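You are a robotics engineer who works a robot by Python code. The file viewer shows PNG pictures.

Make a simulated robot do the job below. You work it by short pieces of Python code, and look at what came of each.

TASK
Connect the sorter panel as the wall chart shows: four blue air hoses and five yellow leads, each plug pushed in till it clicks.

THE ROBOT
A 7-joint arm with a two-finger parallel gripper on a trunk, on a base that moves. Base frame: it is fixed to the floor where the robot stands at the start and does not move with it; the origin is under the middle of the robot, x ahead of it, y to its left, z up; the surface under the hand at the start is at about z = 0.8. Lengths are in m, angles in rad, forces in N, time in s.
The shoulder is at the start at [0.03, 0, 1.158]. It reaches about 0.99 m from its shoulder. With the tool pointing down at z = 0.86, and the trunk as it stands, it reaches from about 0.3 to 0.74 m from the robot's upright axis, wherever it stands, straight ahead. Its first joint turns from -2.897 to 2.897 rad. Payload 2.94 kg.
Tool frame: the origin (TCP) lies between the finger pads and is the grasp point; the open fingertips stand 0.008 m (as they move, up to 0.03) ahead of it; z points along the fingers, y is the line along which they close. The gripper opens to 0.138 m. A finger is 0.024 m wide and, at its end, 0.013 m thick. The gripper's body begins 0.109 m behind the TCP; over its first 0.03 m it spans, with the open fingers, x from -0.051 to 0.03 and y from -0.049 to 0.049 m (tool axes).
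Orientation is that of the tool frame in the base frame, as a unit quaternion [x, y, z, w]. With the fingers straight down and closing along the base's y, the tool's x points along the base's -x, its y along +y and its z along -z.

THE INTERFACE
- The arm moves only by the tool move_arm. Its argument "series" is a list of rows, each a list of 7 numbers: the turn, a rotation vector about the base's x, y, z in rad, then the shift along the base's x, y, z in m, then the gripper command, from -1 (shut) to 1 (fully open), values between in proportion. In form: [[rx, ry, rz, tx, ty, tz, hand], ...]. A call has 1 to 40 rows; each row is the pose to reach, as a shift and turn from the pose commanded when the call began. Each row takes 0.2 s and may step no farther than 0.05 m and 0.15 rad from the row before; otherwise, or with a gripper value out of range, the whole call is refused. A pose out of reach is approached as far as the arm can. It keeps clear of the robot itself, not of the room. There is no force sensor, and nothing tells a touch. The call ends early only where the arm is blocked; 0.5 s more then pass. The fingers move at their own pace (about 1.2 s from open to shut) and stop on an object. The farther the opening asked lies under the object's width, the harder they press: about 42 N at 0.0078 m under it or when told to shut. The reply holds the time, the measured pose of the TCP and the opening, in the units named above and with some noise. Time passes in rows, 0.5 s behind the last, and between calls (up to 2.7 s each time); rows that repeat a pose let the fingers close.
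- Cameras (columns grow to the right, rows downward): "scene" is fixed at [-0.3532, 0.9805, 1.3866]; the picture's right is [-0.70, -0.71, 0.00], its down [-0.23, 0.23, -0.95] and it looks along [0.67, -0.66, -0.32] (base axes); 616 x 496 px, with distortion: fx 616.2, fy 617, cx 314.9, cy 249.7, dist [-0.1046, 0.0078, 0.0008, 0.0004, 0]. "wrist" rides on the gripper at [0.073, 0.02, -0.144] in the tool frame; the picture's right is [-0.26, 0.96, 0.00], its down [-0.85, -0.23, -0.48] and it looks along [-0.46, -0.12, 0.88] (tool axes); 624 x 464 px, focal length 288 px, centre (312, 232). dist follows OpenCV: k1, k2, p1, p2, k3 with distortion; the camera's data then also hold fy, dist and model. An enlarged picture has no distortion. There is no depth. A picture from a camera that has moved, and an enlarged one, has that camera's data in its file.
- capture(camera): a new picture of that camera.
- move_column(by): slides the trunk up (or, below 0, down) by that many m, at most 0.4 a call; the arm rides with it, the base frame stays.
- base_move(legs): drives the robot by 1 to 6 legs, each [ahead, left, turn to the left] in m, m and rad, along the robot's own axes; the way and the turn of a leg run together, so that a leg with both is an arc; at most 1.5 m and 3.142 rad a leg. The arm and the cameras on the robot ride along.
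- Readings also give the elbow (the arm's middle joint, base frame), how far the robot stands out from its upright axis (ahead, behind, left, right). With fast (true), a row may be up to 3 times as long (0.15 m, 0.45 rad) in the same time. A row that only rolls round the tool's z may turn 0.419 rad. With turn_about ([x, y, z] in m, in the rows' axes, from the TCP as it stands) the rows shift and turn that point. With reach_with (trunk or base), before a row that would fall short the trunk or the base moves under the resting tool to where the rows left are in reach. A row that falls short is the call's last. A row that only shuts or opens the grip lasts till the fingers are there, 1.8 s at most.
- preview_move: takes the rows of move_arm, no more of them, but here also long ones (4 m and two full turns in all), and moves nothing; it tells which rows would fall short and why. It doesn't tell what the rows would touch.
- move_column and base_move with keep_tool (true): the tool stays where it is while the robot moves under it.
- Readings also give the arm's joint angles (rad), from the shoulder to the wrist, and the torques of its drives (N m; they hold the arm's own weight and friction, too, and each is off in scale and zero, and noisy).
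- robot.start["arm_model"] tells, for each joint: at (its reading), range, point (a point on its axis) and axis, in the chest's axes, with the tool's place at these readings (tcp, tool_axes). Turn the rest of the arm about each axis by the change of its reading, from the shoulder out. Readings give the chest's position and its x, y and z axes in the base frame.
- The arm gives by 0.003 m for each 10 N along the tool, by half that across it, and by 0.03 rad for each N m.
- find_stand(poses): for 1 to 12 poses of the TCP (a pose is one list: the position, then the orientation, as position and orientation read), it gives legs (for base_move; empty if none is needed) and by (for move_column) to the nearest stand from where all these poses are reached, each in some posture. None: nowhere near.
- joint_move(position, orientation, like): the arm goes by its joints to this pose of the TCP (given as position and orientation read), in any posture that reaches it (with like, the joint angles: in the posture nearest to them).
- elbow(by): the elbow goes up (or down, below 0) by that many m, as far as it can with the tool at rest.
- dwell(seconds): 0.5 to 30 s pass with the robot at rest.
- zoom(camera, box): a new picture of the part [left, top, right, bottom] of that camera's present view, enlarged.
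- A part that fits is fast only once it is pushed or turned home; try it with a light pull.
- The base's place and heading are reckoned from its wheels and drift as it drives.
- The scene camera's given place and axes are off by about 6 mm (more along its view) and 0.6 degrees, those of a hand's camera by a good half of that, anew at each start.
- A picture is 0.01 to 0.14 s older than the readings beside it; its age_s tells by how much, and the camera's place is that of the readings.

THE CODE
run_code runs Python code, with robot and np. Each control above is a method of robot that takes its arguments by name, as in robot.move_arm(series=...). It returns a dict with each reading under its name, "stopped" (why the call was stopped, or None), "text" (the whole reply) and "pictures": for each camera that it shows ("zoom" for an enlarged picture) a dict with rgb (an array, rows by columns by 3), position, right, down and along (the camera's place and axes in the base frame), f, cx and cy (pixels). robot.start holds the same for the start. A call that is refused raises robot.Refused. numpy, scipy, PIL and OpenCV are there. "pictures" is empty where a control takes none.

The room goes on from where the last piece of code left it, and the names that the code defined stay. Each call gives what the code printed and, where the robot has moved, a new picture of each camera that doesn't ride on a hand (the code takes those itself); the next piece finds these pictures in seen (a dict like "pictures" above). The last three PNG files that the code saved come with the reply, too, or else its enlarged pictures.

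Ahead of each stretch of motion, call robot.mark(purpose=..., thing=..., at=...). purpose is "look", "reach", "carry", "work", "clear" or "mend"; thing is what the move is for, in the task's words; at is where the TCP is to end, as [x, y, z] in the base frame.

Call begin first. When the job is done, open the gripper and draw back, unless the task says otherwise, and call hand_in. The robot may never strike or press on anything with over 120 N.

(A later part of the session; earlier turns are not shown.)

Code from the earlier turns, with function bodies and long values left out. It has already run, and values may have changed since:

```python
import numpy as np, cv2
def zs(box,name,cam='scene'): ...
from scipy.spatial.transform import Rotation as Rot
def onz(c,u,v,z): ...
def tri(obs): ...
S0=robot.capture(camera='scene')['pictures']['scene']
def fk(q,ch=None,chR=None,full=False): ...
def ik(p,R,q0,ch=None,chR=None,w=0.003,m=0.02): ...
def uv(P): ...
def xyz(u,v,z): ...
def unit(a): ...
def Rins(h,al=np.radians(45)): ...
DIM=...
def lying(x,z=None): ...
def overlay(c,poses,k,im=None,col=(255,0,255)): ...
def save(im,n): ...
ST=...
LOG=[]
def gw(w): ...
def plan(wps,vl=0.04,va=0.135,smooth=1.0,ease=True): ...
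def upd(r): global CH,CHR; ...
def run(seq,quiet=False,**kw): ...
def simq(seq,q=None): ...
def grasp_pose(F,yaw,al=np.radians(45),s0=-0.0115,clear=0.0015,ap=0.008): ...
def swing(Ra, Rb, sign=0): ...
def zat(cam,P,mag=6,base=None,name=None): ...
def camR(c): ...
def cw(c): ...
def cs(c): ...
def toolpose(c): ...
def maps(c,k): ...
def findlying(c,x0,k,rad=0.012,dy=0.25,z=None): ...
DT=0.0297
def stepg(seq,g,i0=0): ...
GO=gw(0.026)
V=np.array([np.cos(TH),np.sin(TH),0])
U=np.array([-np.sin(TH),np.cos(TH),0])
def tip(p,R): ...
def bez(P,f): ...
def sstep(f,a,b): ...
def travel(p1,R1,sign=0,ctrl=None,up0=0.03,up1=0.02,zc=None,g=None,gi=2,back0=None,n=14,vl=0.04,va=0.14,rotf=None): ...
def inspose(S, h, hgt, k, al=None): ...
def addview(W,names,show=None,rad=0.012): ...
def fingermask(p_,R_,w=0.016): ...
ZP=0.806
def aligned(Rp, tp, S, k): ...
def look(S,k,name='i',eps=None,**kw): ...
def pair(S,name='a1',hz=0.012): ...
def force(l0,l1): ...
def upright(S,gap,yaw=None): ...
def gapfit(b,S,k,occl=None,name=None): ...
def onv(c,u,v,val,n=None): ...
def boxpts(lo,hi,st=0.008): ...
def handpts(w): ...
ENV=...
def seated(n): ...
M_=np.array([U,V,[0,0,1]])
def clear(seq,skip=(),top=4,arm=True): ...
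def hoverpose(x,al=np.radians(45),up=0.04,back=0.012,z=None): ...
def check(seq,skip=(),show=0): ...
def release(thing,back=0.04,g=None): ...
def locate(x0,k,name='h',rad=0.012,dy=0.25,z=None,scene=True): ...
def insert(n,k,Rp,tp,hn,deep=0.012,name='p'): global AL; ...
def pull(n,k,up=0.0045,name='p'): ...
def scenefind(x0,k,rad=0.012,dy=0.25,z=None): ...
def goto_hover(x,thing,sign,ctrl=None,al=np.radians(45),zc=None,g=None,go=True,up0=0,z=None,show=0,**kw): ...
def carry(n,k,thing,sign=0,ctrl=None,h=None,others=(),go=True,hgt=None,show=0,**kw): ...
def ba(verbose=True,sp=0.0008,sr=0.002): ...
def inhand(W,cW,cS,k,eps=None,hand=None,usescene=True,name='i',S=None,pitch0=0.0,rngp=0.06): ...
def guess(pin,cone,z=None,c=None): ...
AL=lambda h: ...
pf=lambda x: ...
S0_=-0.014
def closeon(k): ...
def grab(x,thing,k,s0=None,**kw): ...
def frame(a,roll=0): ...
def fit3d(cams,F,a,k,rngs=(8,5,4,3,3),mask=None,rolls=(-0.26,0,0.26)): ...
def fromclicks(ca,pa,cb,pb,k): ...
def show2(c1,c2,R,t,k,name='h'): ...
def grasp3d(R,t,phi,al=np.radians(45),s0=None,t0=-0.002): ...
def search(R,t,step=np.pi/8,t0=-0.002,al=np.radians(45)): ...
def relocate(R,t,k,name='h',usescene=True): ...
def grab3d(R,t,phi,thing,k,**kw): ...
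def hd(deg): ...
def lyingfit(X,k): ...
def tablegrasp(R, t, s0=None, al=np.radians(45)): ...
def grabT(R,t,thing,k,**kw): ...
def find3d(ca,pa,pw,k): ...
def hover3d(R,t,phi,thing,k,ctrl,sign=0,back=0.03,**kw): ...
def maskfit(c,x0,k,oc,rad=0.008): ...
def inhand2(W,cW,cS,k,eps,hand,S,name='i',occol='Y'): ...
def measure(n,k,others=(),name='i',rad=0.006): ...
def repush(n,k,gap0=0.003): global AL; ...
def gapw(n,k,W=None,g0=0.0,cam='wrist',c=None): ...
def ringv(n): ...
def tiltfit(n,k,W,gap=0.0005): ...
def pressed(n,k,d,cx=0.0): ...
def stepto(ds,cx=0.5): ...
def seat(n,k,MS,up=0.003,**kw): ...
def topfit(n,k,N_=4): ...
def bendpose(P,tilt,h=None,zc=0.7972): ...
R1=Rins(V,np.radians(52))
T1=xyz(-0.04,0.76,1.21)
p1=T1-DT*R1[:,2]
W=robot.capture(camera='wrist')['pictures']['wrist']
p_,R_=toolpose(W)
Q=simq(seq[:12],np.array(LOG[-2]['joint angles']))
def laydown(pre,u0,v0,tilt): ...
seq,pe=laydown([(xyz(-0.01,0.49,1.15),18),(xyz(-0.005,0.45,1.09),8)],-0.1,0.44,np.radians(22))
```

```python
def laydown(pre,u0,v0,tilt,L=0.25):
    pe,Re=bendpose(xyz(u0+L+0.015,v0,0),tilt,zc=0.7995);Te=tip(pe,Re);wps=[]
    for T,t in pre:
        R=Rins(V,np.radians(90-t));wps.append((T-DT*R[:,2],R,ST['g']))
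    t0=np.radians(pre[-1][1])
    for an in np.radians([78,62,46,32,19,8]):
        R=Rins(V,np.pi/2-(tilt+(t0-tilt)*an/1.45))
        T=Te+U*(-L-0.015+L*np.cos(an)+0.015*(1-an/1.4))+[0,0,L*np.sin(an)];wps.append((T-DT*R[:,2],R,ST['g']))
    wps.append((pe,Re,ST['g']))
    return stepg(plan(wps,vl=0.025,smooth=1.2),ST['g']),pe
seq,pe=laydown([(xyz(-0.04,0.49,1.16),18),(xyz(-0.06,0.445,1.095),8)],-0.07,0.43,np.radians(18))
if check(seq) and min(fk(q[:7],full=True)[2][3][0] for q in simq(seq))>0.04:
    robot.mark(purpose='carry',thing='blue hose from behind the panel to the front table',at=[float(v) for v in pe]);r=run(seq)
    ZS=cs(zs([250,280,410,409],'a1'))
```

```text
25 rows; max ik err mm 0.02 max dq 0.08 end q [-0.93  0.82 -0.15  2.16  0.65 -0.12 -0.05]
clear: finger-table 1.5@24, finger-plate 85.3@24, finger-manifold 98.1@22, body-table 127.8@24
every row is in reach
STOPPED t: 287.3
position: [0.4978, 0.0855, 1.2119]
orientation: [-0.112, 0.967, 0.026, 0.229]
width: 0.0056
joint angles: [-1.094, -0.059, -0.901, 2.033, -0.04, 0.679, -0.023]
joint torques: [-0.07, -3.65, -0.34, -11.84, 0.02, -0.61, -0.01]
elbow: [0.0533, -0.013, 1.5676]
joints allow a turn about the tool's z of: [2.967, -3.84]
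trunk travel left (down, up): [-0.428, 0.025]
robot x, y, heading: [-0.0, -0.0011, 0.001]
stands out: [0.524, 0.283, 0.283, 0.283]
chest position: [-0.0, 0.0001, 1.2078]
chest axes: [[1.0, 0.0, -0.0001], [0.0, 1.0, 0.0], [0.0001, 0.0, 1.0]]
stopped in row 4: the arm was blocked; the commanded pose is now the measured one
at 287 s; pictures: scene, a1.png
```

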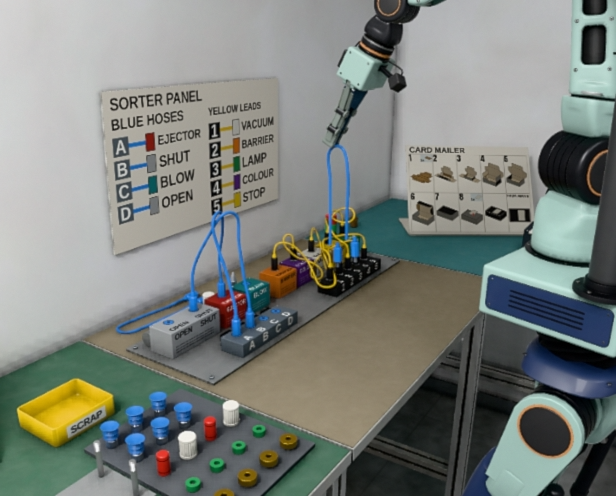

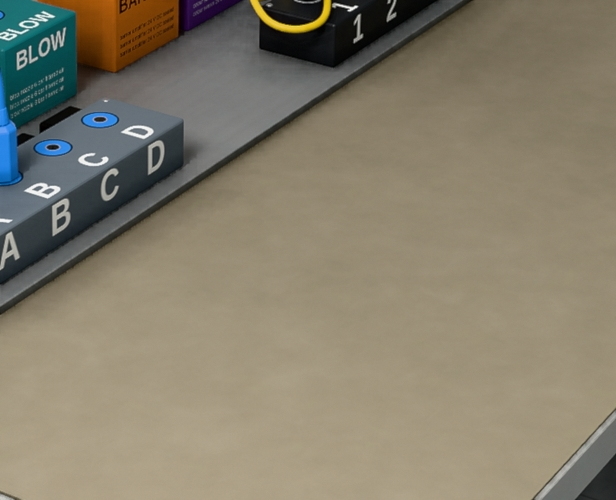

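```python
R1=Rins(V,np.radians(82));T1=xyz(-0.06,0.45,1.11);p1=T1-DT*R1[:,2]
q1,e=ik(p1,R1,np.array([0.1,0.3,0.2,2.1,-0.05,0.7,0.0]));print(q1,e)
for f in np.linspace(0,1,6):
    p,R,pts,_=fk(ST['q']+(q1-ST['q'])*f,full=True);print(uv(tip(p,R)).round(3),R[:,2].round(2),'elbow',pts[3].round(3))
zs([480,0,616,110],'a1');
```

```text
[ 0.1102  0.0925  0.2159  2.0323 -0.0022  0.8802 -0.129 ] 1.4064613583021976e-05
[-0.033  0.518  1.186] [ 0.44  0.1  -0.89] elbow [ 0.054 -0.012  1.568]
[-0.04   0.506  1.174] [ 0.39  0.07 -0.92] elbow [ 0.057 -0.002  1.568]
[-0.047  0.493  1.158] [ 0.34  0.04 -0.94] elbow [0.064 0.006 1.568]
[-0.053  0.48   1.141] [ 0.27  0.02 -0.96] elbow [0.075 0.009 1.567]
[-0.057  0.465  1.124] [ 0.2   0.02 -0.98] elbow [0.086 0.007 1.565]
[-0.06  0.45  1.11] [ 0.14  0.03 -0.99] elbow [0.097 0.    1.563]
at 290 s; pictures: a1.png
```

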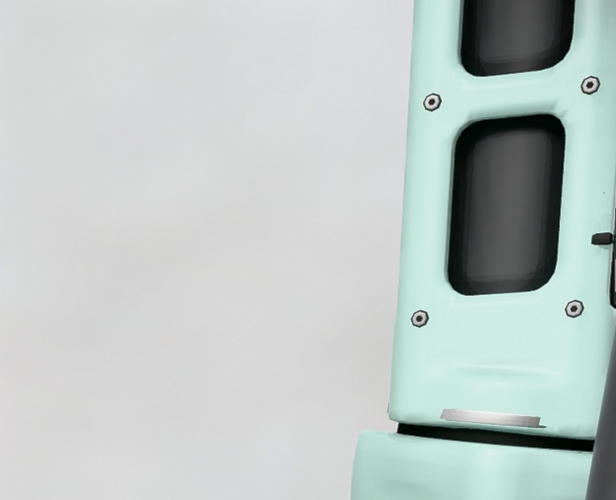

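```python
R1=Rins(V,np.radians(88));T1=xyz(-0.06,0.455,1.08);p1=T1-DT*R1[:,2]
q1,e=ik(p1,R1,np.array([0.0,0.3,0.1,2.1,-0.05,0.8,0.0]));print(q1,e)
robot.mark(purpose='carry',thing='blue hose from behind the panel to the front table',at=[float(v) for v in p1])
try:
    r=robot.joint_move(position=[float(v) for v in p1],orientation=[float(v) for v in Rot.from_matrix(R1).as_quat()],like=[float(v) for v in q1]);upd(r);print(r['text'])
    ST['p'],ST['R']=(p1,R1) if not r['stopped'] else (ST['pm'].copy(),ST['Rm'].copy())
except robot.Refused as ex: print('refused',ex)
```

```text
[ 0.0057  0.2189  0.1265  1.9566 -0.0291  0.9331 -0.0995] 1.193538325004938e-05
t: 293.0
position: [0.4562, 0.0453, 1.1098]
orientation: [-0.117, 0.993, 0.001, 0.018]
width: 0.0
joint angles: [0.009, 0.22, 0.129, 1.958, -0.033, 0.932, -0.096]
joint torques: [-0.13, -10.22, -0.68, -10.05, 0.03, -0.03, 0.04]
elbow: [0.1424, 0.0023, 1.5532]
trunk travel left (down, up): [-0.428, 0.025]
robot x, y, heading: [-0.0, -0.0011, 0.001]
stands out: [0.505, 0.283, 0.283, 0.283]
chest position: [-0.0002, 0.0003, 1.208]
chest axes: [[1.0, 0.0, 0.0001], [0.0, 1.0, -0.0002], [-0.0001, 0.0002, 1.0]]
at 293 s; pictures: scene
```

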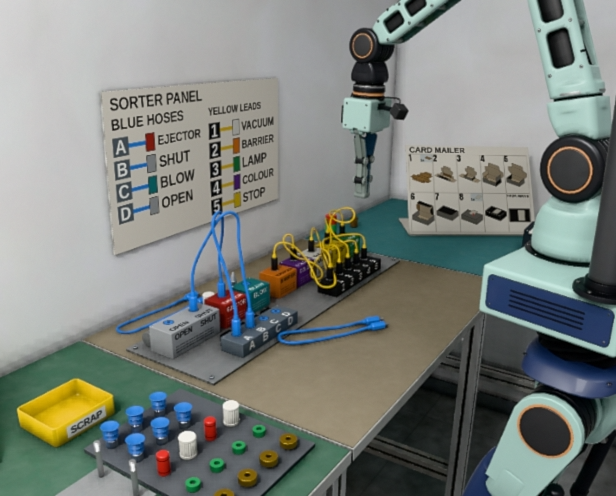

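```python
ZS=cs(zs([270,275,410,388],'a1'));W=robot.capture(camera='wrist')['pictures']['wrist'];save(W['rgb'],'w');p_,R_=toolpose(W);print(uv(p_-ST['p'])*1e3)
```

```text
[-0.4154 -1.4266 -1.5325]
at 293 s; pictures: a1.png, w.png
```

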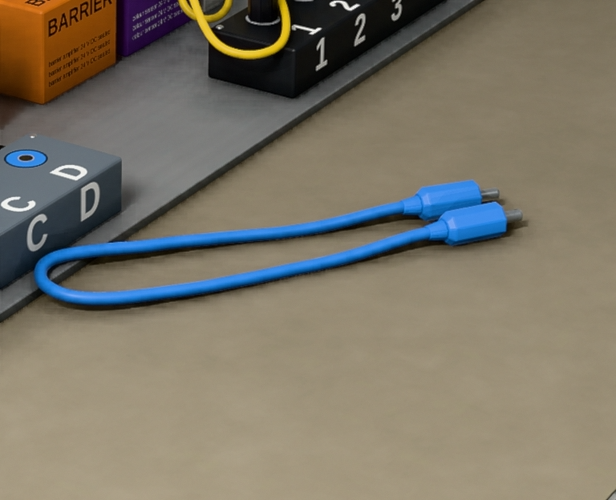

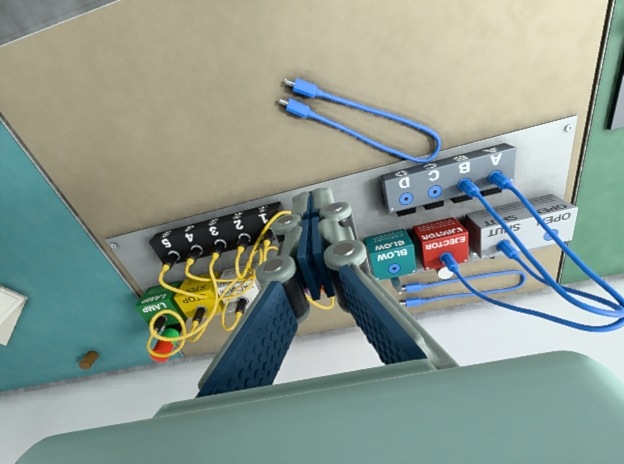

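```python
c=cw(zat('wrist',onz(cw(W),297,98,ZP),6,W));cW_=cw(W)
Xf,e,sc=findlying(c,guess((284,82),(322,94),c=cW_),'B',0.005,0.14);print(Xf,uv(np.r_[Xf[:2],ZP]),e,sc)
Xr,e,sc=findlying(c,guess((279,101),(313,116),c=cW_),'B',0.005,0.14);print(Xr,uv(np.r_[Xr[:2],ZP]),e,sc)
R,t=lying(Xf,ZP);R2,t2=lying(Xr,ZP);print([(R.T@(t2+s*R2[:,0]-t))[:2] for s in(0,-0.03)])
save(overlay(c,[lying(Xf,ZP),lying(Xr,ZP)],'B'),'a1')
```

```text
[ 0.3977  0.022  -1.9159] [-0.0708  0.392   0.806 ] 0.22811296196883354 1.7253698110580444
[ 0.4219  0.0108 -1.9986] [-0.0872  0.413   0.806 ] 0.2974930856938862 1.7257628440856934
[array([0.0023, 0.0265]), array([-0.0276,  0.029 ])]
at 293 s; pictures: a1.png
```

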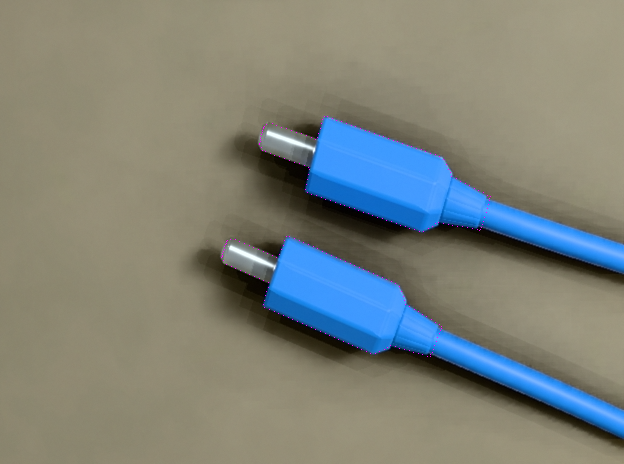

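```python
ST['g']=-1.0
if goto_hover(Xf,'first plug of the blue hose for C-BLOW',0,[xyz(-0.05,0.44,1.0),xyz(-0.03,0.42,0.9)],back=0.034,up=0.03,g=gw(0.018),show=4):
    X=locate(Xf,'B',rad=0.005,dy=0.07)
```

```text
roll -1.00
12 rows; max ik err mm 0.01 max dq 0.10 end q [-0.44  1.09  0.12  1.57 -0.62  1.23 -0.25]
[[-0.0149  0.2453  0.1342  1.9602 -0.0771  0.9253 -0.0901  0.0027]
 [-0.2302  0.5192  0.1269  1.9338 -0.4037  0.9349 -0.0305  0.0051]
 [-0.3884  0.8924  0.12    1.7372 -0.5744  1.097  -0.1294  0.0085]]
clear: finger-table 31.5@11, body-manifold 83.4@11, finger-manifold 85.4@11, body-plugB 86.9@11
every row is in reach
t 295.8 pos [0.42   0.0834 0.8574] err mm [-0.2309 -1.1708 -1.5864] rot mrad [-1.885  -3.9126  0.7801] w 0.0181 
 q [-0.435  1.094  0.129  1.574 -0.628  1.23  -0.244] tq [-0.46, -15.07, 0.09, -4.88, -0.2, 1.0, 0.08] chest [-0.0001  0.0001  1.208 ]
cam-derived err [-0.1313 -0.9704 -2.58  ] [-3.0785 -2.7765  1.0246]
wrist [ 0.3975  0.0231 -1.9145] 0.25 1.38
scene [ 0.3992  0.0217 -1.9151] 0.32 1.33
at 296 s; pictures: scene, h.png
```

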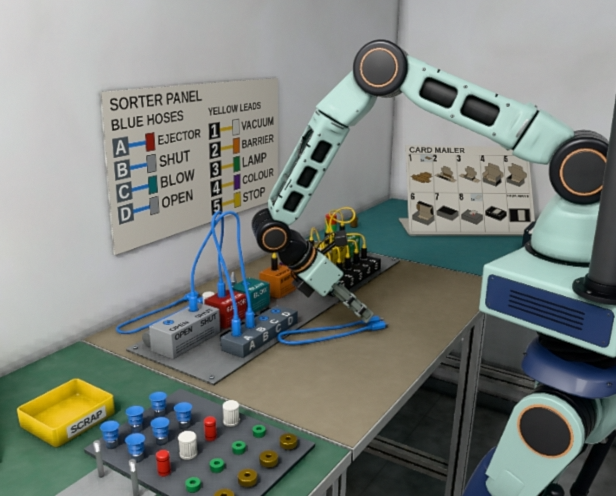

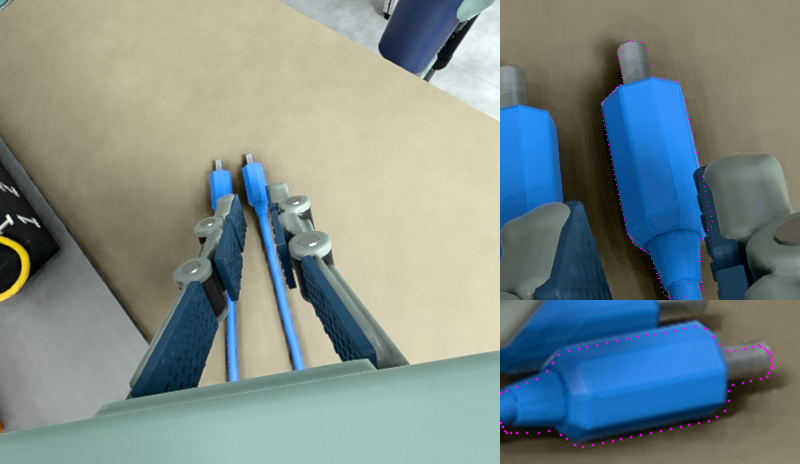

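```python
ST['p']=ST['p']+np.array([-0.0012,-0.001,-0.0017])
def part(X,thing,wide=0.052):
    pg,Rg=grasp_pose(np.r_[X[:2],ZP],X[2],s0=S0_);pd=np.array([np.cos(X[2]),np.sin(X[2]),0]);pp=pg-0.032*pd+[0,0,0.0005]
    seq=stepg(plan([(pp+[0,0,0.012],Rg,0),(pp,Rg,0)],vl=0.012,smooth=0.4),ST['g'])
    robot.mark(purpose='work',thing=thing,at=[float(v) for v in pp]);run(seq+[(pp,Rg,ST['g']),(pp,Rg,gw(wide))],quiet=True)
    return locate(X,'B',rad=0.005,dy=0.14)
X=part(np.array([0.3979,0.0227,-1.915]),'part the two ends of the blue hose to make room for the finger')
```

```text
cam-derived err [ 1.0993  1.5007 -0.6709] [-3.2635 -2.3442 -0.5816]
wrist [ 0.3984  0.0231 -1.9145] 0.16 1.76
scene [ 0.399   0.022  -1.9259] 0.35 0.92
at 298 s; pictures: scene, h.png
```

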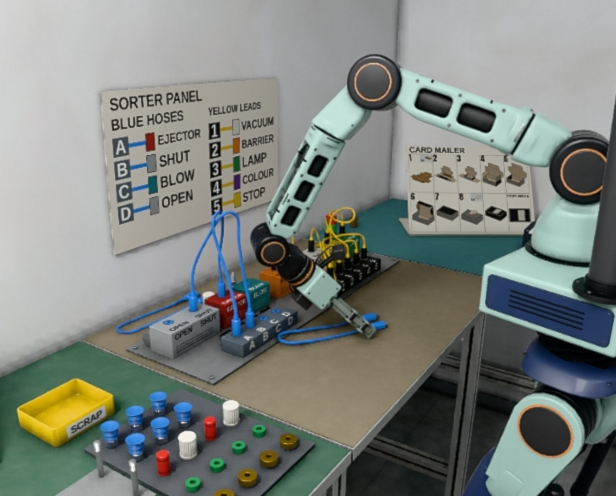

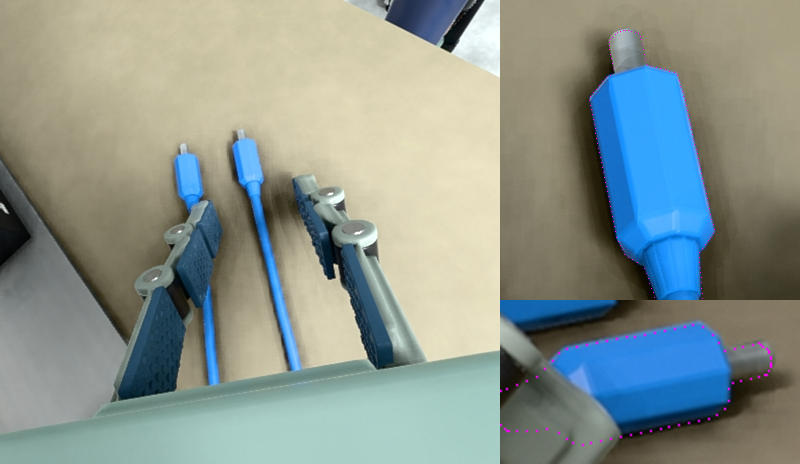

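```python
import inspect
Sx=robot.capture(camera='scene')['pictures']['scene'];Wx=robot.capture(camera='wrist')['pictures']['wrist']
save(Sx['rgb'],'s');save(Wx['rgb'],'w')
```

```text
at 298 s; pictures: s.png, w.png
```

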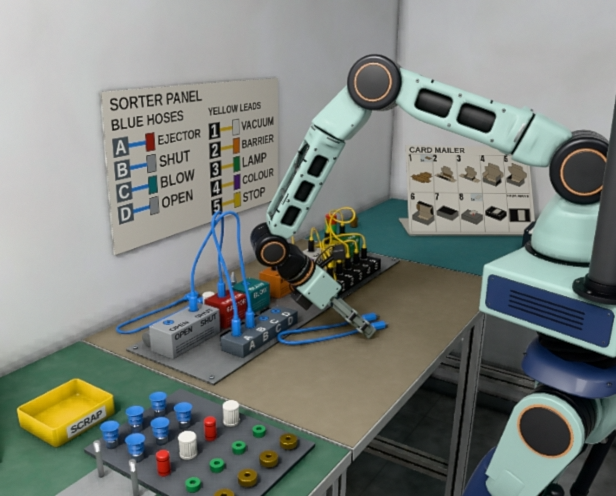

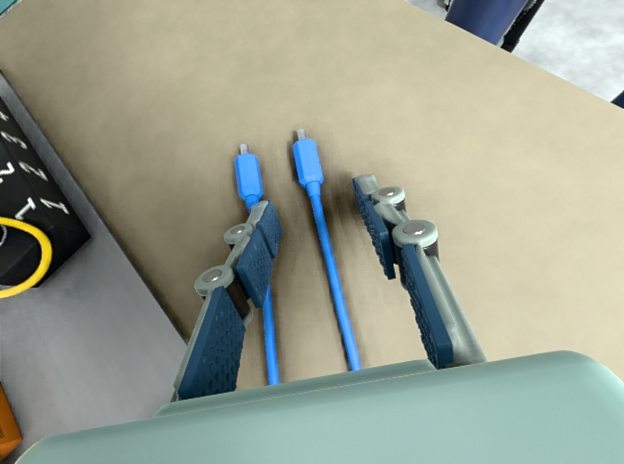

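```python
X=np.array([0.398,0.0228,-1.915])
pg,Rg=grasp_pose(np.r_[X[:2],ZP],X[2],s0=S0_); Rp,tp=lying(np.r_[X,ZP]); ST['hand']=(Rg.T@Rp,Rg.T@(tp-pg))
pd=np.array([np.cos(X[2]),np.sin(X[2]),0])
print(uv(pg),uv(ST['p']),Rot.from_matrix(Rg@ST['R'].T).as_rotvec())
seq=[(ST['p'],Rg,GO)]+stepg(plan([(pg-0.012*pd+[0,0,0.004],Rg,0),(pg,Rg,0)],vl=0.01,smooth=0.4),GO)
for s in seq: print(uv(s[0]).round(4))
robot.mark(purpose='reach',thing='blue hose for C-BLOW, first plug',at=[float(v) for v in pg])
run(seq);closeon('B');save(ST['gimg'],'g')
```

```text
[-0.0407  0.4116  0.829 ] [-0.014   0.4289  0.8295] [0. 0. 0.]
[-0.014   0.4289  0.8295]
[-0.017   0.427   0.8301]
[-0.0231  0.4231  0.8314]
[-0.0291  0.4192  0.8322]
[-0.0349  0.4154  0.8312]
[-0.039   0.4127  0.8297]
[-0.0407  0.4116  0.829 ]
t 300.0 pos [0.4107 0.056  0.8298] err mm [0.889  0.2519 0.8136] rot mrad [-0.1939 -4.9828  1.792 ] w 0.0263 
 q [-0.414  1.126  0.099  1.627 -0.658  1.14  -0.223] tq [0.3, -15.07, -0.5, -4.67, -0.18, 1.08, -0.02] chest [-0.0001  0.0001  1.2079]
grip width 0.0158 cam-derived err [ 2.4917  0.52   -0.6261]
at 301 s; pictures: scene, g.png
```

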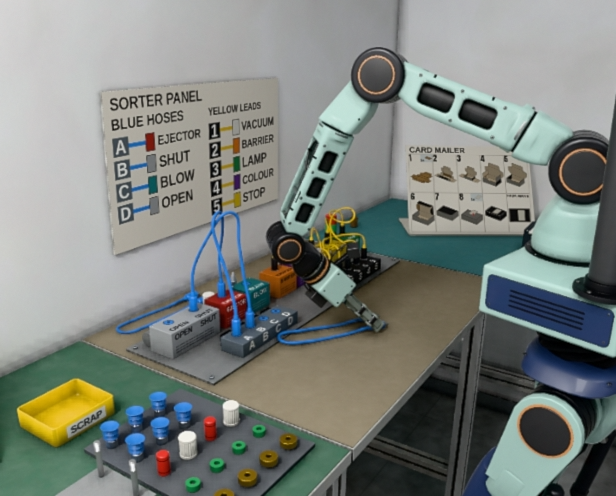

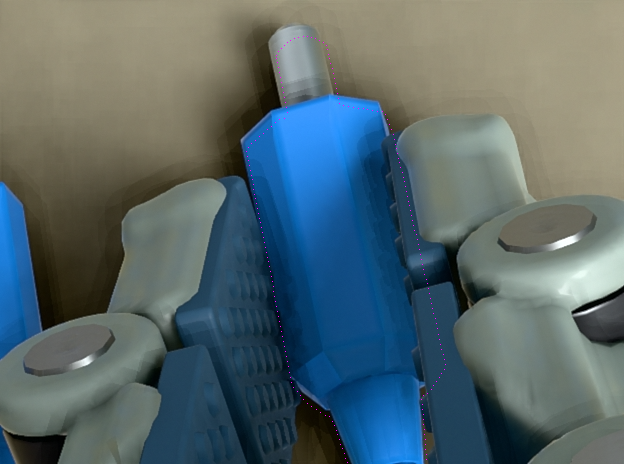

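```python
print(list(ENV.keys()))
for hh in (0,10):
    carry('C','B','blue hose plug to socket C',0,ctrl=[xyz(-0.06,0.41,0.92),xyz(0.09,0.50,0.96)],h=hd(hh),others=['D'],go=False,show=3)
```

```text
['table', 'wall', 'plate', 'black', 'manifold', 'rearY', 'rearB', 'tower', 'nozzle', 'cap', 'cyl', 'tray', 'plug5', 'plugSTOP', 'plug4', 'plugCOLOUR', 'plugB', 'plugSHUT', 'plugA', 'plugEJECTOR', 'plug1', 'plugVACUUM', 'plug3', 'plugLAMP', 'plug2', 'plugBARRIER']
roll 1.31
17 rows; max ik err mm 0.10 max dq 0.30 end q [-1.32  1.16 -0.88  2.2  -0.32 -0.67  1.2 ]
[[-0.4121  1.084   0.1007  1.6615 -0.6553  1.1348 -0.2183  0.0035]
 [-0.4618  0.8028  0.0601  1.9245 -0.6939  0.9143  0.0389  0.0132]
 [-0.5782  0.6079 -0.0213  2.0957 -0.7761  0.6587  0.4052  0.0159]
 [-0.8092  0.5467 -0.2379  2.1898 -0.9794  0.3532  0.9204  0.0467]
 [-1.3468  0.8455 -0.8733  2.2372 -0.7375 -0.2585  1.1824  0.0435]
 [-1.3278  1.127  -0.8853  2.2122 -0.3517 -0.6491  1.1992  0.0097]]
clear: finger-plugB 13.9@16, finger-table 15.8@0, finger-manifold 27.7@16, finger-plugA 53.9@16
every row is in reach
roll 1.10
17 rows; max ik err mm 0.10 max dq 0.25 end q [-1.05  1.01 -0.68  2.22 -0.34 -0.78  0.81]
[[-0.4109  1.0846  0.1014  1.6613 -0.6555  1.1338 -0.2203  0.0034]
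 [-0.4314  0.7926  0.0775  1.9308 -0.689   0.9017 -0.0147  0.0127]
 [-0.5056  0.5827  0.0176  2.1126 -0.7554  0.6187  0.2807  0.0146]
 [-0.7225  0.5119 -0.2105  2.2167 -0.9298  0.2626  0.7141  0.0531]
 [-1.1495  0.7351 -0.7334  2.2674 -0.629  -0.3328  0.802   0.0303]
 [-1.064   0.9783 -0.6942  2.2308 -0.3657 -0.7532  0.8086  0.0085]]
clear: finger-plugB 14.1@16, finger-table 15.4@0, finger-manifold 27.7@16, finger-plugA 56.8@16
every row is in reach
at 301 s; pictures: scene
```

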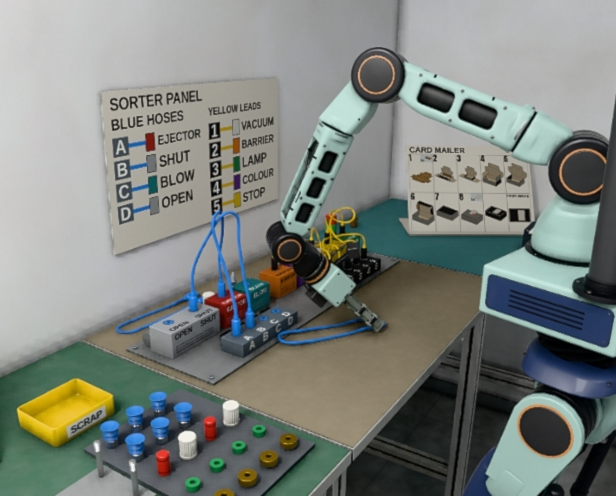

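```python
MS=carry('C','B','blue hose plug to socket C',0,ctrl=[xyz(-0.06,0.41,0.92),xyz(0.09,0.50,0.96)],h=hd(5),others=['D'])
```

```text
roll 1.21
17 rows; max ik err mm 0.10 max dq 0.25 end q [-1.2   1.08 -0.79  2.22 -0.32 -0.74  1.  ]
clear: finger-plugB 14.4@16, finger-table 15.6@0, finger-manifold 27.7@16, finger-plugA 55.4@16
every row is in reach
t 304.6 pos [0.5319 0.2246 0.8916] err mm [1.4241 1.385  0.8594] rot mrad [ 1.34   -0.2269  1.1128] w 0.0158 
 q [-1.297  1.182 -0.906  2.211 -0.398 -0.784  1.197] tq [0.26, -12.11, -7.41, -2.22, 0.65, -0.4, 0.13] chest [-0.0001  0.0001  1.208 ]
cam-derived err [1.4656 2.28   0.4212] [-1.0575  2.6429  0.868 ]
C [-0.0248  0.2891] 0.0096 0.03 0.86 True
D [-0.0599  0.3989] 0.0097 0.03 0.90 True
eps [-0.2383 -0.2269  0.1689 -0.1915 -0.0373 -0.2503]
in-hand change [  1.    0.    1.5 -40.    0. ] [  0.9586  -0.1147   1.597  -21.2007  16.4595]
tip-socket (u,v,z) mm [ 0.584  -0.3585  7.5457] tilt (u,v) mrad [-18.866  -22.4949]
at 305 s; pictures: scene, w.png, i.png
```

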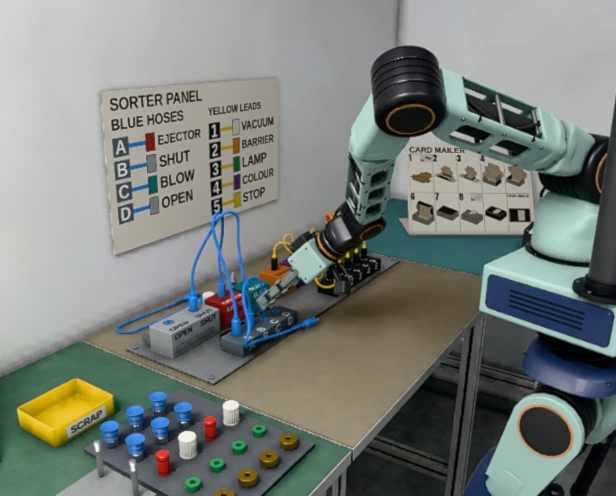

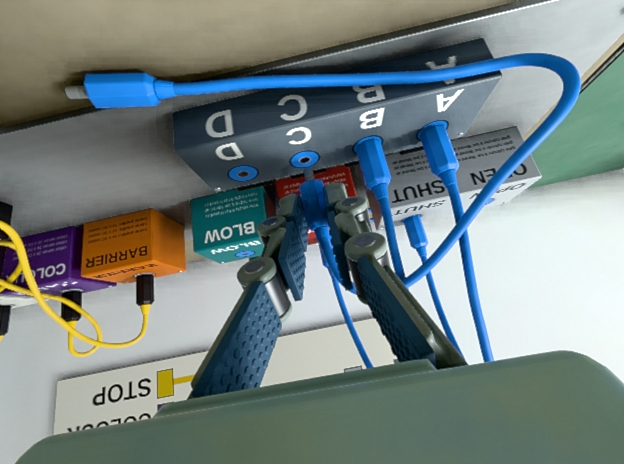

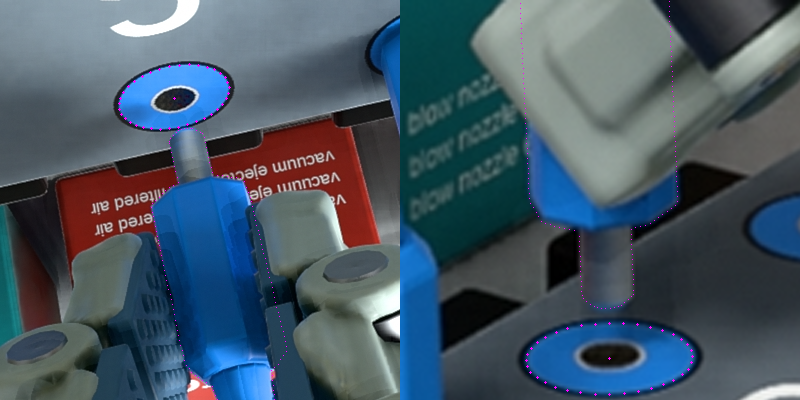

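```python
seat('C','B',MS)
```

```text
cam-derived err [ 0.7768  0.7475 12.2759] [ 10.9248 -25.8936  -0.8232]
push force [ 0.6301  1.8221 15.0694] tool above seat mm 0.3 w 0.0157
cam-derived err [ 1.2584  0.0881 -2.5207] [-3.7183 -0.1712  1.7428]
pull force [ 0.4589  4.7607 -6.874 ] tool above seat mm 0.5
gap pushed -0.60 pulled -0.60
at 308 s; pictures: scene, p.png
```

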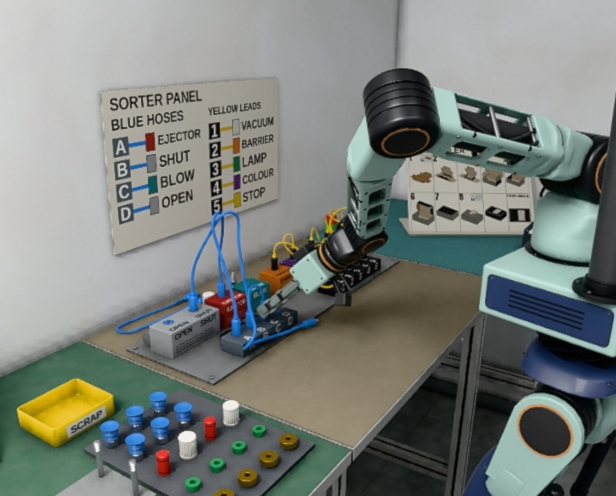

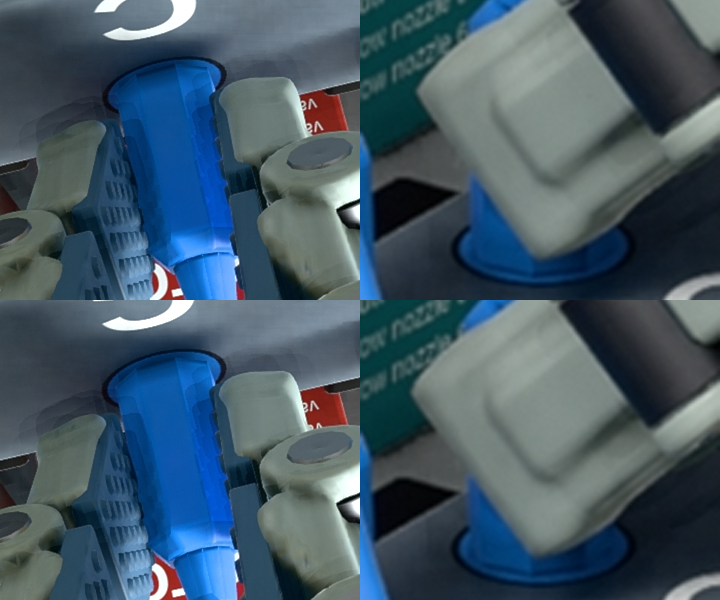

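```python
seated('C')
ZS=zs([200,250,340,362],'zs','scene')
Wx=robot.capture(camera='wrist')['pictures']['wrist'];save(Wx['rgb'],'w')
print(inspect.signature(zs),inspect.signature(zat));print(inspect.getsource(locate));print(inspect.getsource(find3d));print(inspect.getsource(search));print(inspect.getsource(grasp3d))
```

```text
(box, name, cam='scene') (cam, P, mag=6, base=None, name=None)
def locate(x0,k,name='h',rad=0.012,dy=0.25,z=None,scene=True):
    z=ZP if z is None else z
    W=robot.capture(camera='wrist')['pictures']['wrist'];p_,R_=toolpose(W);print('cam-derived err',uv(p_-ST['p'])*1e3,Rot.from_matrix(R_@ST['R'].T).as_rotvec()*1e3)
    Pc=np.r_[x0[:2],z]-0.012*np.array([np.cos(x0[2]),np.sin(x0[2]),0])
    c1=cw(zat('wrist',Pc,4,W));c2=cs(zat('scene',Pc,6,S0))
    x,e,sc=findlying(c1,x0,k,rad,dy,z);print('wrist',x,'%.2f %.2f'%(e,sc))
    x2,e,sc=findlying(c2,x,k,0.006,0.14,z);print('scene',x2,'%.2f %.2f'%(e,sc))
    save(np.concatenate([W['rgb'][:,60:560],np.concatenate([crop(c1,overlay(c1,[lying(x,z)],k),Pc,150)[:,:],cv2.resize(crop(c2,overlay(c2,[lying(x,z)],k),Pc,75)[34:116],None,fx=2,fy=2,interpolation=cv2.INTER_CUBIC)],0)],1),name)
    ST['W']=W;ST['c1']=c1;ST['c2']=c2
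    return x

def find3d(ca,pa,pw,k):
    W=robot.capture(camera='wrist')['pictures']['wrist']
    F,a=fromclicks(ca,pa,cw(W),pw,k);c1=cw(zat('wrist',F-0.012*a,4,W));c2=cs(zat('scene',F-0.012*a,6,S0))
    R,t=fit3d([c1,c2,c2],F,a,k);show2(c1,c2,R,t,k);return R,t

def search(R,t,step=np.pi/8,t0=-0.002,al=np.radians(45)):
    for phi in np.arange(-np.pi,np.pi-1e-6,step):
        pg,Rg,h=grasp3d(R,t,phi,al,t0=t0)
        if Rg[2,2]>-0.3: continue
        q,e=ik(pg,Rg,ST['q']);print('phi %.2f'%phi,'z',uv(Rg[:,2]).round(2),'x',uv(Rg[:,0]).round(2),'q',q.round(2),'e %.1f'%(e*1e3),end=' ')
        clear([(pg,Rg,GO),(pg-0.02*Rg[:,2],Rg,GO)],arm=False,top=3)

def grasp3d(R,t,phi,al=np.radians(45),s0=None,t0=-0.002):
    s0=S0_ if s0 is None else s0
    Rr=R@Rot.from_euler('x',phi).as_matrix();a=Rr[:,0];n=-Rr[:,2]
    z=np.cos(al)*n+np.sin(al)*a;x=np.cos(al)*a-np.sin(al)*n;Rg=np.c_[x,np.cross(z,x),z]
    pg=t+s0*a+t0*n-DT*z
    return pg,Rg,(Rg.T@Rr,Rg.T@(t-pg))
at 308 s; pictures: zs.png, w.png
```

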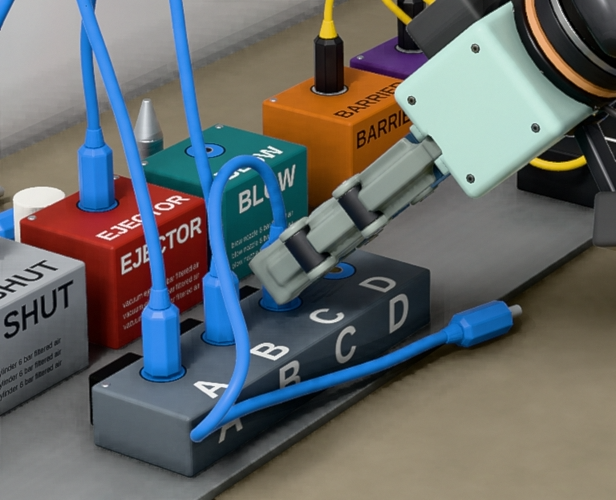

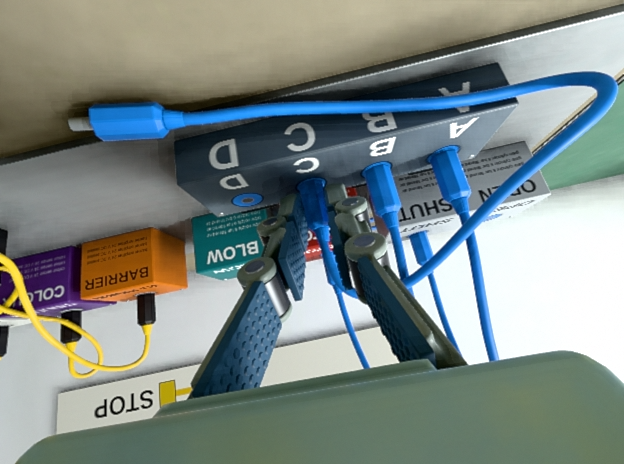

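```python
R4,t4=find3d(ZS,[(520,309),(449,336)],[(70,126),(183,118)],'B')
print(uv(t4),uv(R4[:,0]),uv(R4[:,2]))
```

```text
tip [-0.0226  0.5352  0.7976] cone [0.0376 0.5396 0.8061] len 0.0610 err 0.0030 0.0026
  roll -0.26 -> -0.24 res 0.59
  roll 0.00 -> -0.24 res 0.60
  roll 0.26 -> 0.53 res 0.60
F [-0.0027  0.531   0.804 ] axis [-0.9885 -0.1027 -0.1107] roll -0.24045463415270785
[-0.0027  0.531   0.804 ] [-0.9885 -0.1027 -0.1107] [-0.1318  0.2296  0.9643]
at 308 s; pictures: h.png
```

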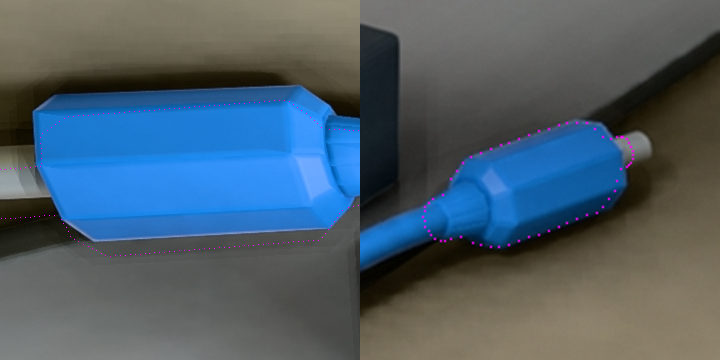

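```python
ZS=zs([260,290,340,354],'zs','scene')
ZW=zs([40,60,220,194],'zw','wrist')
```

```text
at 308 s; pictures: zs.png, zw.png
```

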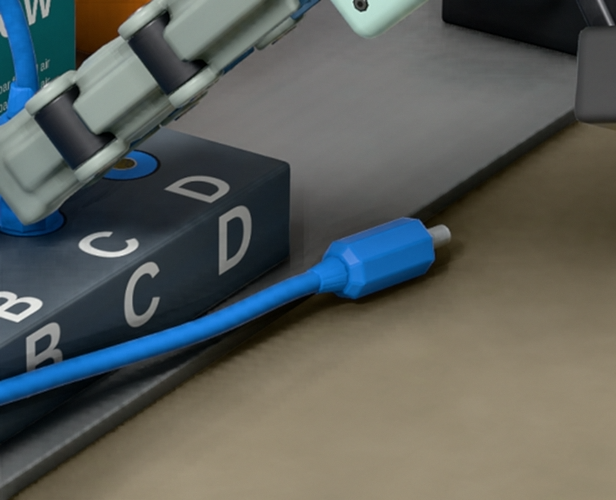

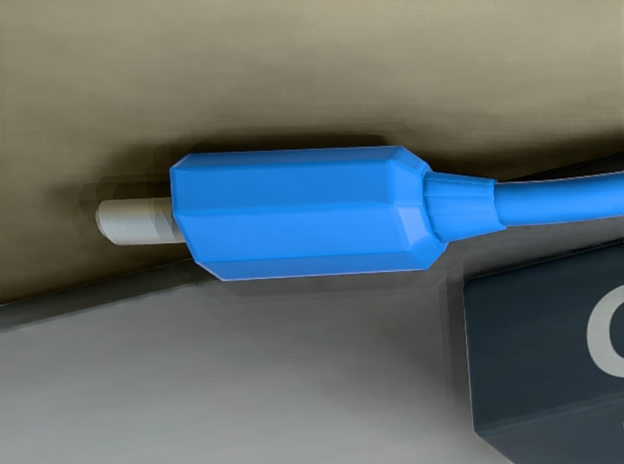

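```python
print(ZS['position'],cs(ZS)['position'])
F,a=fromclicks(cs(ZS),[(449,233),(312,277)],cw(ZW),[(97,220),(500,205)],'B')
c1=cw(zat('wrist',F-0.012*a,3,Wx));c2=cs(zat('scene',F-0.012*a,6,S0))
R4,t4=fit3d([c1,c2,c2],F,a,'B');show2(c1,c2,R4,t4,'B');print(uv(R4[:,2]))
```

```text
[-0.3532  0.9805  1.3866] [-0.3486  0.9803  1.3847]
tip [-0.0129  0.5224  0.8059] cone [0.0403 0.534  0.81  ] len 0.0547 err 0.0007 0.0010
  roll -0.26 -> -0.22 res 0.61
  roll 0.00 -> -0.22 res 0.61
  roll 0.26 -> 0.32 res 0.46
F [0.0026 0.5226 0.8091] axis [-0.9705 -0.2383 -0.0372] roll 0.3192008642072862
[ 0.0402 -0.3119  0.9493]
at 308 s; pictures: h.png
```

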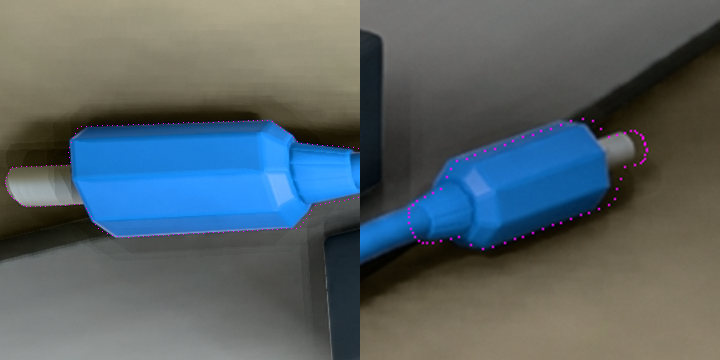

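```python
print(ENV['manifold'],ENV['plate'])
for a_,b_ in [((290,165),(470,430)),((290,262),(464,283))]:
    P,e=tri([(cs(ZS),*a_),(cw(ZW),*b_)]);print(uv(P),e)
# scene-weighted fit
R4b,t4b=fit3d([c2,c2,c2,c2,c1],F,a,'B',rolls=(0.3,));show2(c1,c2,R4b,t4b,'B');print(uv(R4b[:,2]))
```

```text
([0.021, 0.551, 0.8], [0.216, 0.625, 0.8336]) ([-0.475, 0.538, 0.79], [0.316, 0.77, 0.802])
[0.0218 0.5544 0.8324] [0.0001833486886846386, 0.00018334868868458135]
[0.0225 0.5541 0.8035] [0.0005099551139578312, 0.0005099551139579172]
  roll 0.30 -> 0.33 res 0.76
F [0.0028 0.5239 0.8081] axis [-0.9798 -0.1801 -0.0872] roll 0.3347351925322184
[-0.0211 -0.3405  0.94  ]
at 308 s; pictures: h.png
```

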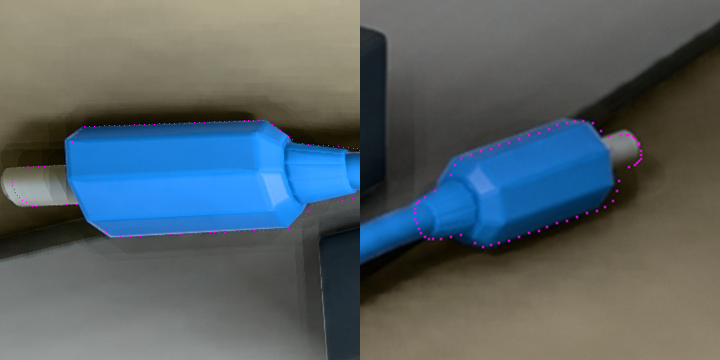

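```python
ENV['manifold']=([0.0215,0.5535,0.8],[0.216,0.625,0.8336])
Fq=xyz(0.003,0.5238,0.8078)
def plugframe(yawd,pitch,lean):
    a=unit(xyz(-np.cos(np.radians(yawd)),-np.sin(np.radians(yawd)),-pitch));n=unit(np.array([0,0,1.])-a*a[2]);R=np.c_[a,np.cross(n,a),n]
    return R@Rot.from_euler('x',np.radians(lean)).as_matrix()
print(uv(plugframe(11,0.08,19)[:,2]))
for yawd in (11,4,-2):
  for lean in (19,10):
    for al in (45,38):
        R=plugframe(yawd,0.08,lean);pg,Rg,h=grasp3d(R,Fq,0,np.radians(al),t0=-0.002)
        off=-0.002*V
        q,e=ik(pg,Rg,ST['q']);print(yawd,lean,al,'e %.1f'%(e*1e3),q.round(2),end=' ')
        clear([(pg+off,Rg,GO),(pg+off-0.01*Rg[:,2],Rg,GO),(pg+off-0.02*Rg[:,2],Rg,GO),(pg+off-0.04*Rg[:,2],Rg,GO)],arm=False,top=4)
```

```text
[-0.0119 -0.334   0.9425]
11 19 45 e 0.2 [-0.99  1.18 -0.41  1.57 -0.45  0.79 -0.31] clear: finger-manifold -4.0@0, finger-table -3.0@0, finger-plate 5.7@0, finger-plugC 27.9@1
11 19 38 e 0.2 [-0.95  1.09 -0.38  1.7  -0.51  0.63 -0.3 ] clear: finger-manifold -2.9@0, finger-table -1.8@0, finger-plate 6.8@0, finger-plugC 35.9@0
11 10 45 e 0.2 [-0.9   1.18 -0.35  1.47 -0.4   0.9  -0.52] clear: finger-manifold -5.9@1, finger-table 0.7@0, finger-plate 3.5@0, finger-plugC 18.1@1
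11 10 38 e 0.1 [-1.43  1.89 -1.5   1.59 -1.81 -1.26  1.52] clear: finger-manifold -5.2@0, finger-table 1.9@0, finger-plate 4.6@0, finger-plugC 27.4@0
4 19 45 e 0.2 [-1.04  1.16 -0.44  1.68 -0.54  0.67 -0.3 ] clear: finger-table -3.0@0, finger-manifold 0.1@0, finger-plate 5.7@0, finger-plugC 35.4@0
4 19 38 e 0.2 [-0.99  1.07 -0.41  1.79 -0.61  0.52 -0.28] clear: finger-table -1.8@0, finger-manifold 1.1@0, finger-plate 6.8@0, finger-plugC 41.1@0
4 10 45 e 0.2 [-0.94  1.15 -0.36  1.58 -0.47  0.79 -0.53] clear: finger-manifold -1.8@0, finger-table 0.7@0, finger-plate 3.6@0, finger-plugC 25.9@0
4 10 38 e 0.1 [-1.49  1.88 -1.46  1.68 -1.78 -1.17  1.39] clear: finger-manifold -1.2@0, finger-table 1.9@0, finger-plate 4.7@0, finger-plugC 31.5@1
-2 19 45 e 0.2 [-1.09  1.14 -0.46  1.77 -0.63  0.56 -0.27] clear: finger-table -3.0@0, finger-manifold 4.0@0, finger-plate 6.3@0, finger-plugC 42.0@0
-2 19 38 e 0.2 [-1.03  1.06 -0.44  1.86 -0.71  0.42 -0.24] clear: finger-table -1.8@0, finger-manifold 5.0@0, finger-plate 7.4@0, finger-plugC 46.3@0
-2 10 45 e 0.2 [-0.98  1.13 -0.38  1.67 -0.55  0.7  -0.52] clear: finger-table 0.7@0, finger-manifold 2.2@0, finger-plate 4.2@0, finger-plugC 33.4@0
-2 10 38 e 0.1 [-1.53  1.86 -1.42  1.75 -1.74 -1.09  1.26] clear: finger-table 1.9@0, finger-manifold 2.7@0, finger-plate 5.4@0, finger-plugC 36.8@0
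at 308 s; pictures: none, as the robot has not moved
```

```python
print(DIM['B'])
def plugcloud(R,t,k='B'):
    P=[];an=np.arange(8)*np.pi/4+np.pi/8;rr=0.008/np.cos(np.pi/8)
    for s,r in [(x,rr) for x in np.linspace(0,-0.028,9)]+[(-0.031,0.0055),(-0.036,0.0045),(-0.042,0.0037)]+[(x,0.003) for x in np.linspace(-0.046,-0.09,8)]+[(0.006,0.003),(0.012,0.003)]:
        P.append(np.c_[np.full(8,s),r*np.cos(an),r*np.sin(an)])
    return np.concatenate(P)@R.T+t
def fingerboxes(w):
    out=[]
    for s in(-1,1):
        yb=lambda a,b:sorted([s*(w/2+a),s*(w/2+b)])
        y=yb(0,0.013);out.append(([-0.012,y[0],DT-0.06],[0.012,y[1],DT]))
    return out
def dplug(pg,Rg,w,PC):
    Q=(PC-pg)@Rg;m=[]
    for lo,hi in fingerboxes(w):
        d=np.maximum(np.array(lo)-Q,Q-np.array(hi));m.append((np.linalg.norm(np.maximum(d,0),axis=1)+np.minimum(d.max(1),0)).min())
    return m
def denv(pg,Rg,w,keys=('manifold','table','plate')):
    F_,_=handpts(w);P=(F_@Rg.T+pg)@M_.T;m=[]
    for k in keys:
        lo,hi=ENV[k];d=np.maximum(np.array(lo)-P,P-np.array(hi));m.append((np.linalg.norm(np.maximum(d,0),axis=1)+np.minimum(d.max(1),0)).min())
    return m
Rtrue=plugframe(11,0.08,19);PC=plugcloud(Rtrue,Fq)
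res=[]
for yawd in (6,0,-6,-12):
  for lean in (5,10,15):
    for al in (45,38):
      for w in (0.026,0.03):
        best=None
        for off in np.arange(-0.006,0.006,0.001):
            R=plugframe(yawd,0.08,lean);C=Fq-0.014*Rtrue[:,0];Ft=C+0.014*R[:,0]
            pg,Rg,h=grasp3d(R,Ft,0,np.radians(al),t0=-0.002,s0=-0.013);pg=pg+off*V
            e=denv(pg,Rg,w)
            if e[1]<0.001: pg=pg+[0,0,0.001-e[1]]
            e=np.min([denv(pg-b*Rg[:,2],Rg,w) for b in(0,0.015)],0);d=np.min([dplug(pg-b*Rg[:,2],Rg,w,PC) for b in(0,0.007,0.015)],0)
            sc=min(e[0],d.min())
            if best is None or sc>best[0]: best=(sc,yawd,lean,al,w,off,e*1e3,d*1e3)
        res.append(best)
for b in sorted(res,key=lambda b:-b[0])[:14]: print('%.1f'%(b[0]*1e3),b[1:5],'off %.3f'%b[5],b[6].round(1),b[7].round(1))
```

```text
{'ap': np.float64(0.007939378614926208), 'L': np.float64(0.028080717477055935), 'L2': np.float64(0.030663679026985895), 'pr': np.float64(0.0029922011858960584), 'pl': 0.0125, 'c0': np.float64(0.005062950092134575), 'c1': np.float64(0.003743217679870323), 'cl': 0.041}
1.7 (-12, 15, 38, 0.03) off -0.001 [1.8 1.  8.1] [1.7 5.6]
1.5 (-12, 15, 45, 0.03) off -0.001 [1.5 1.  8.1] [2.3 5.9]
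1.4 (-12, 15, 38, 0.026) off 0.001 [1.7 1.  7.1] [1.4 1.9]
1.4 (-12, 15, 45, 0.026) off 0.001 [1.4 1.  7.1] [1.9 2.5]
1.2 (-6, 15, 38, 0.03) off -0.003 [1.5 1.  8.1] [1.2 8.3]
1.0 (-6, 15, 38, 0.026) off -0.001 [1.4 1.  7.1] [1.  4.5]
0.8 (-6, 15, 45, 0.03) off -0.003 [0.8 1.  8.1] [1.5 8.5]
0.7 (-6, 15, 45, 0.026) off -0.001 [0.7 1.  7.1] [1.3 4.7]
0.5 (0, 15, 38, 0.03) off -0.005 [1.  1.  8.1] [ 0.5 10.9]
0.3 (0, 15, 38, 0.026) off -0.003 [0.9 1.  7.1] [0.3 7. ]
0.2 (-12, 10, 38, 0.03) off -0.001 [0.2 1.5 4.9] [0.8 5.3]
0.2 (0, 15, 45, 0.03) off -0.005 [0.2 1.  8.1] [ 0.8 10.8]
0.2 (-12, 10, 38, 0.026) off 0.001 [0.2 1.8 4.6] [0.8 1.8]
0.2 (-12, 10, 45, 0.03) off -0.001 [0.2 1.  4.4] [1.  5.8]
at 308 s; pictures: none, as the robot has not moved
```

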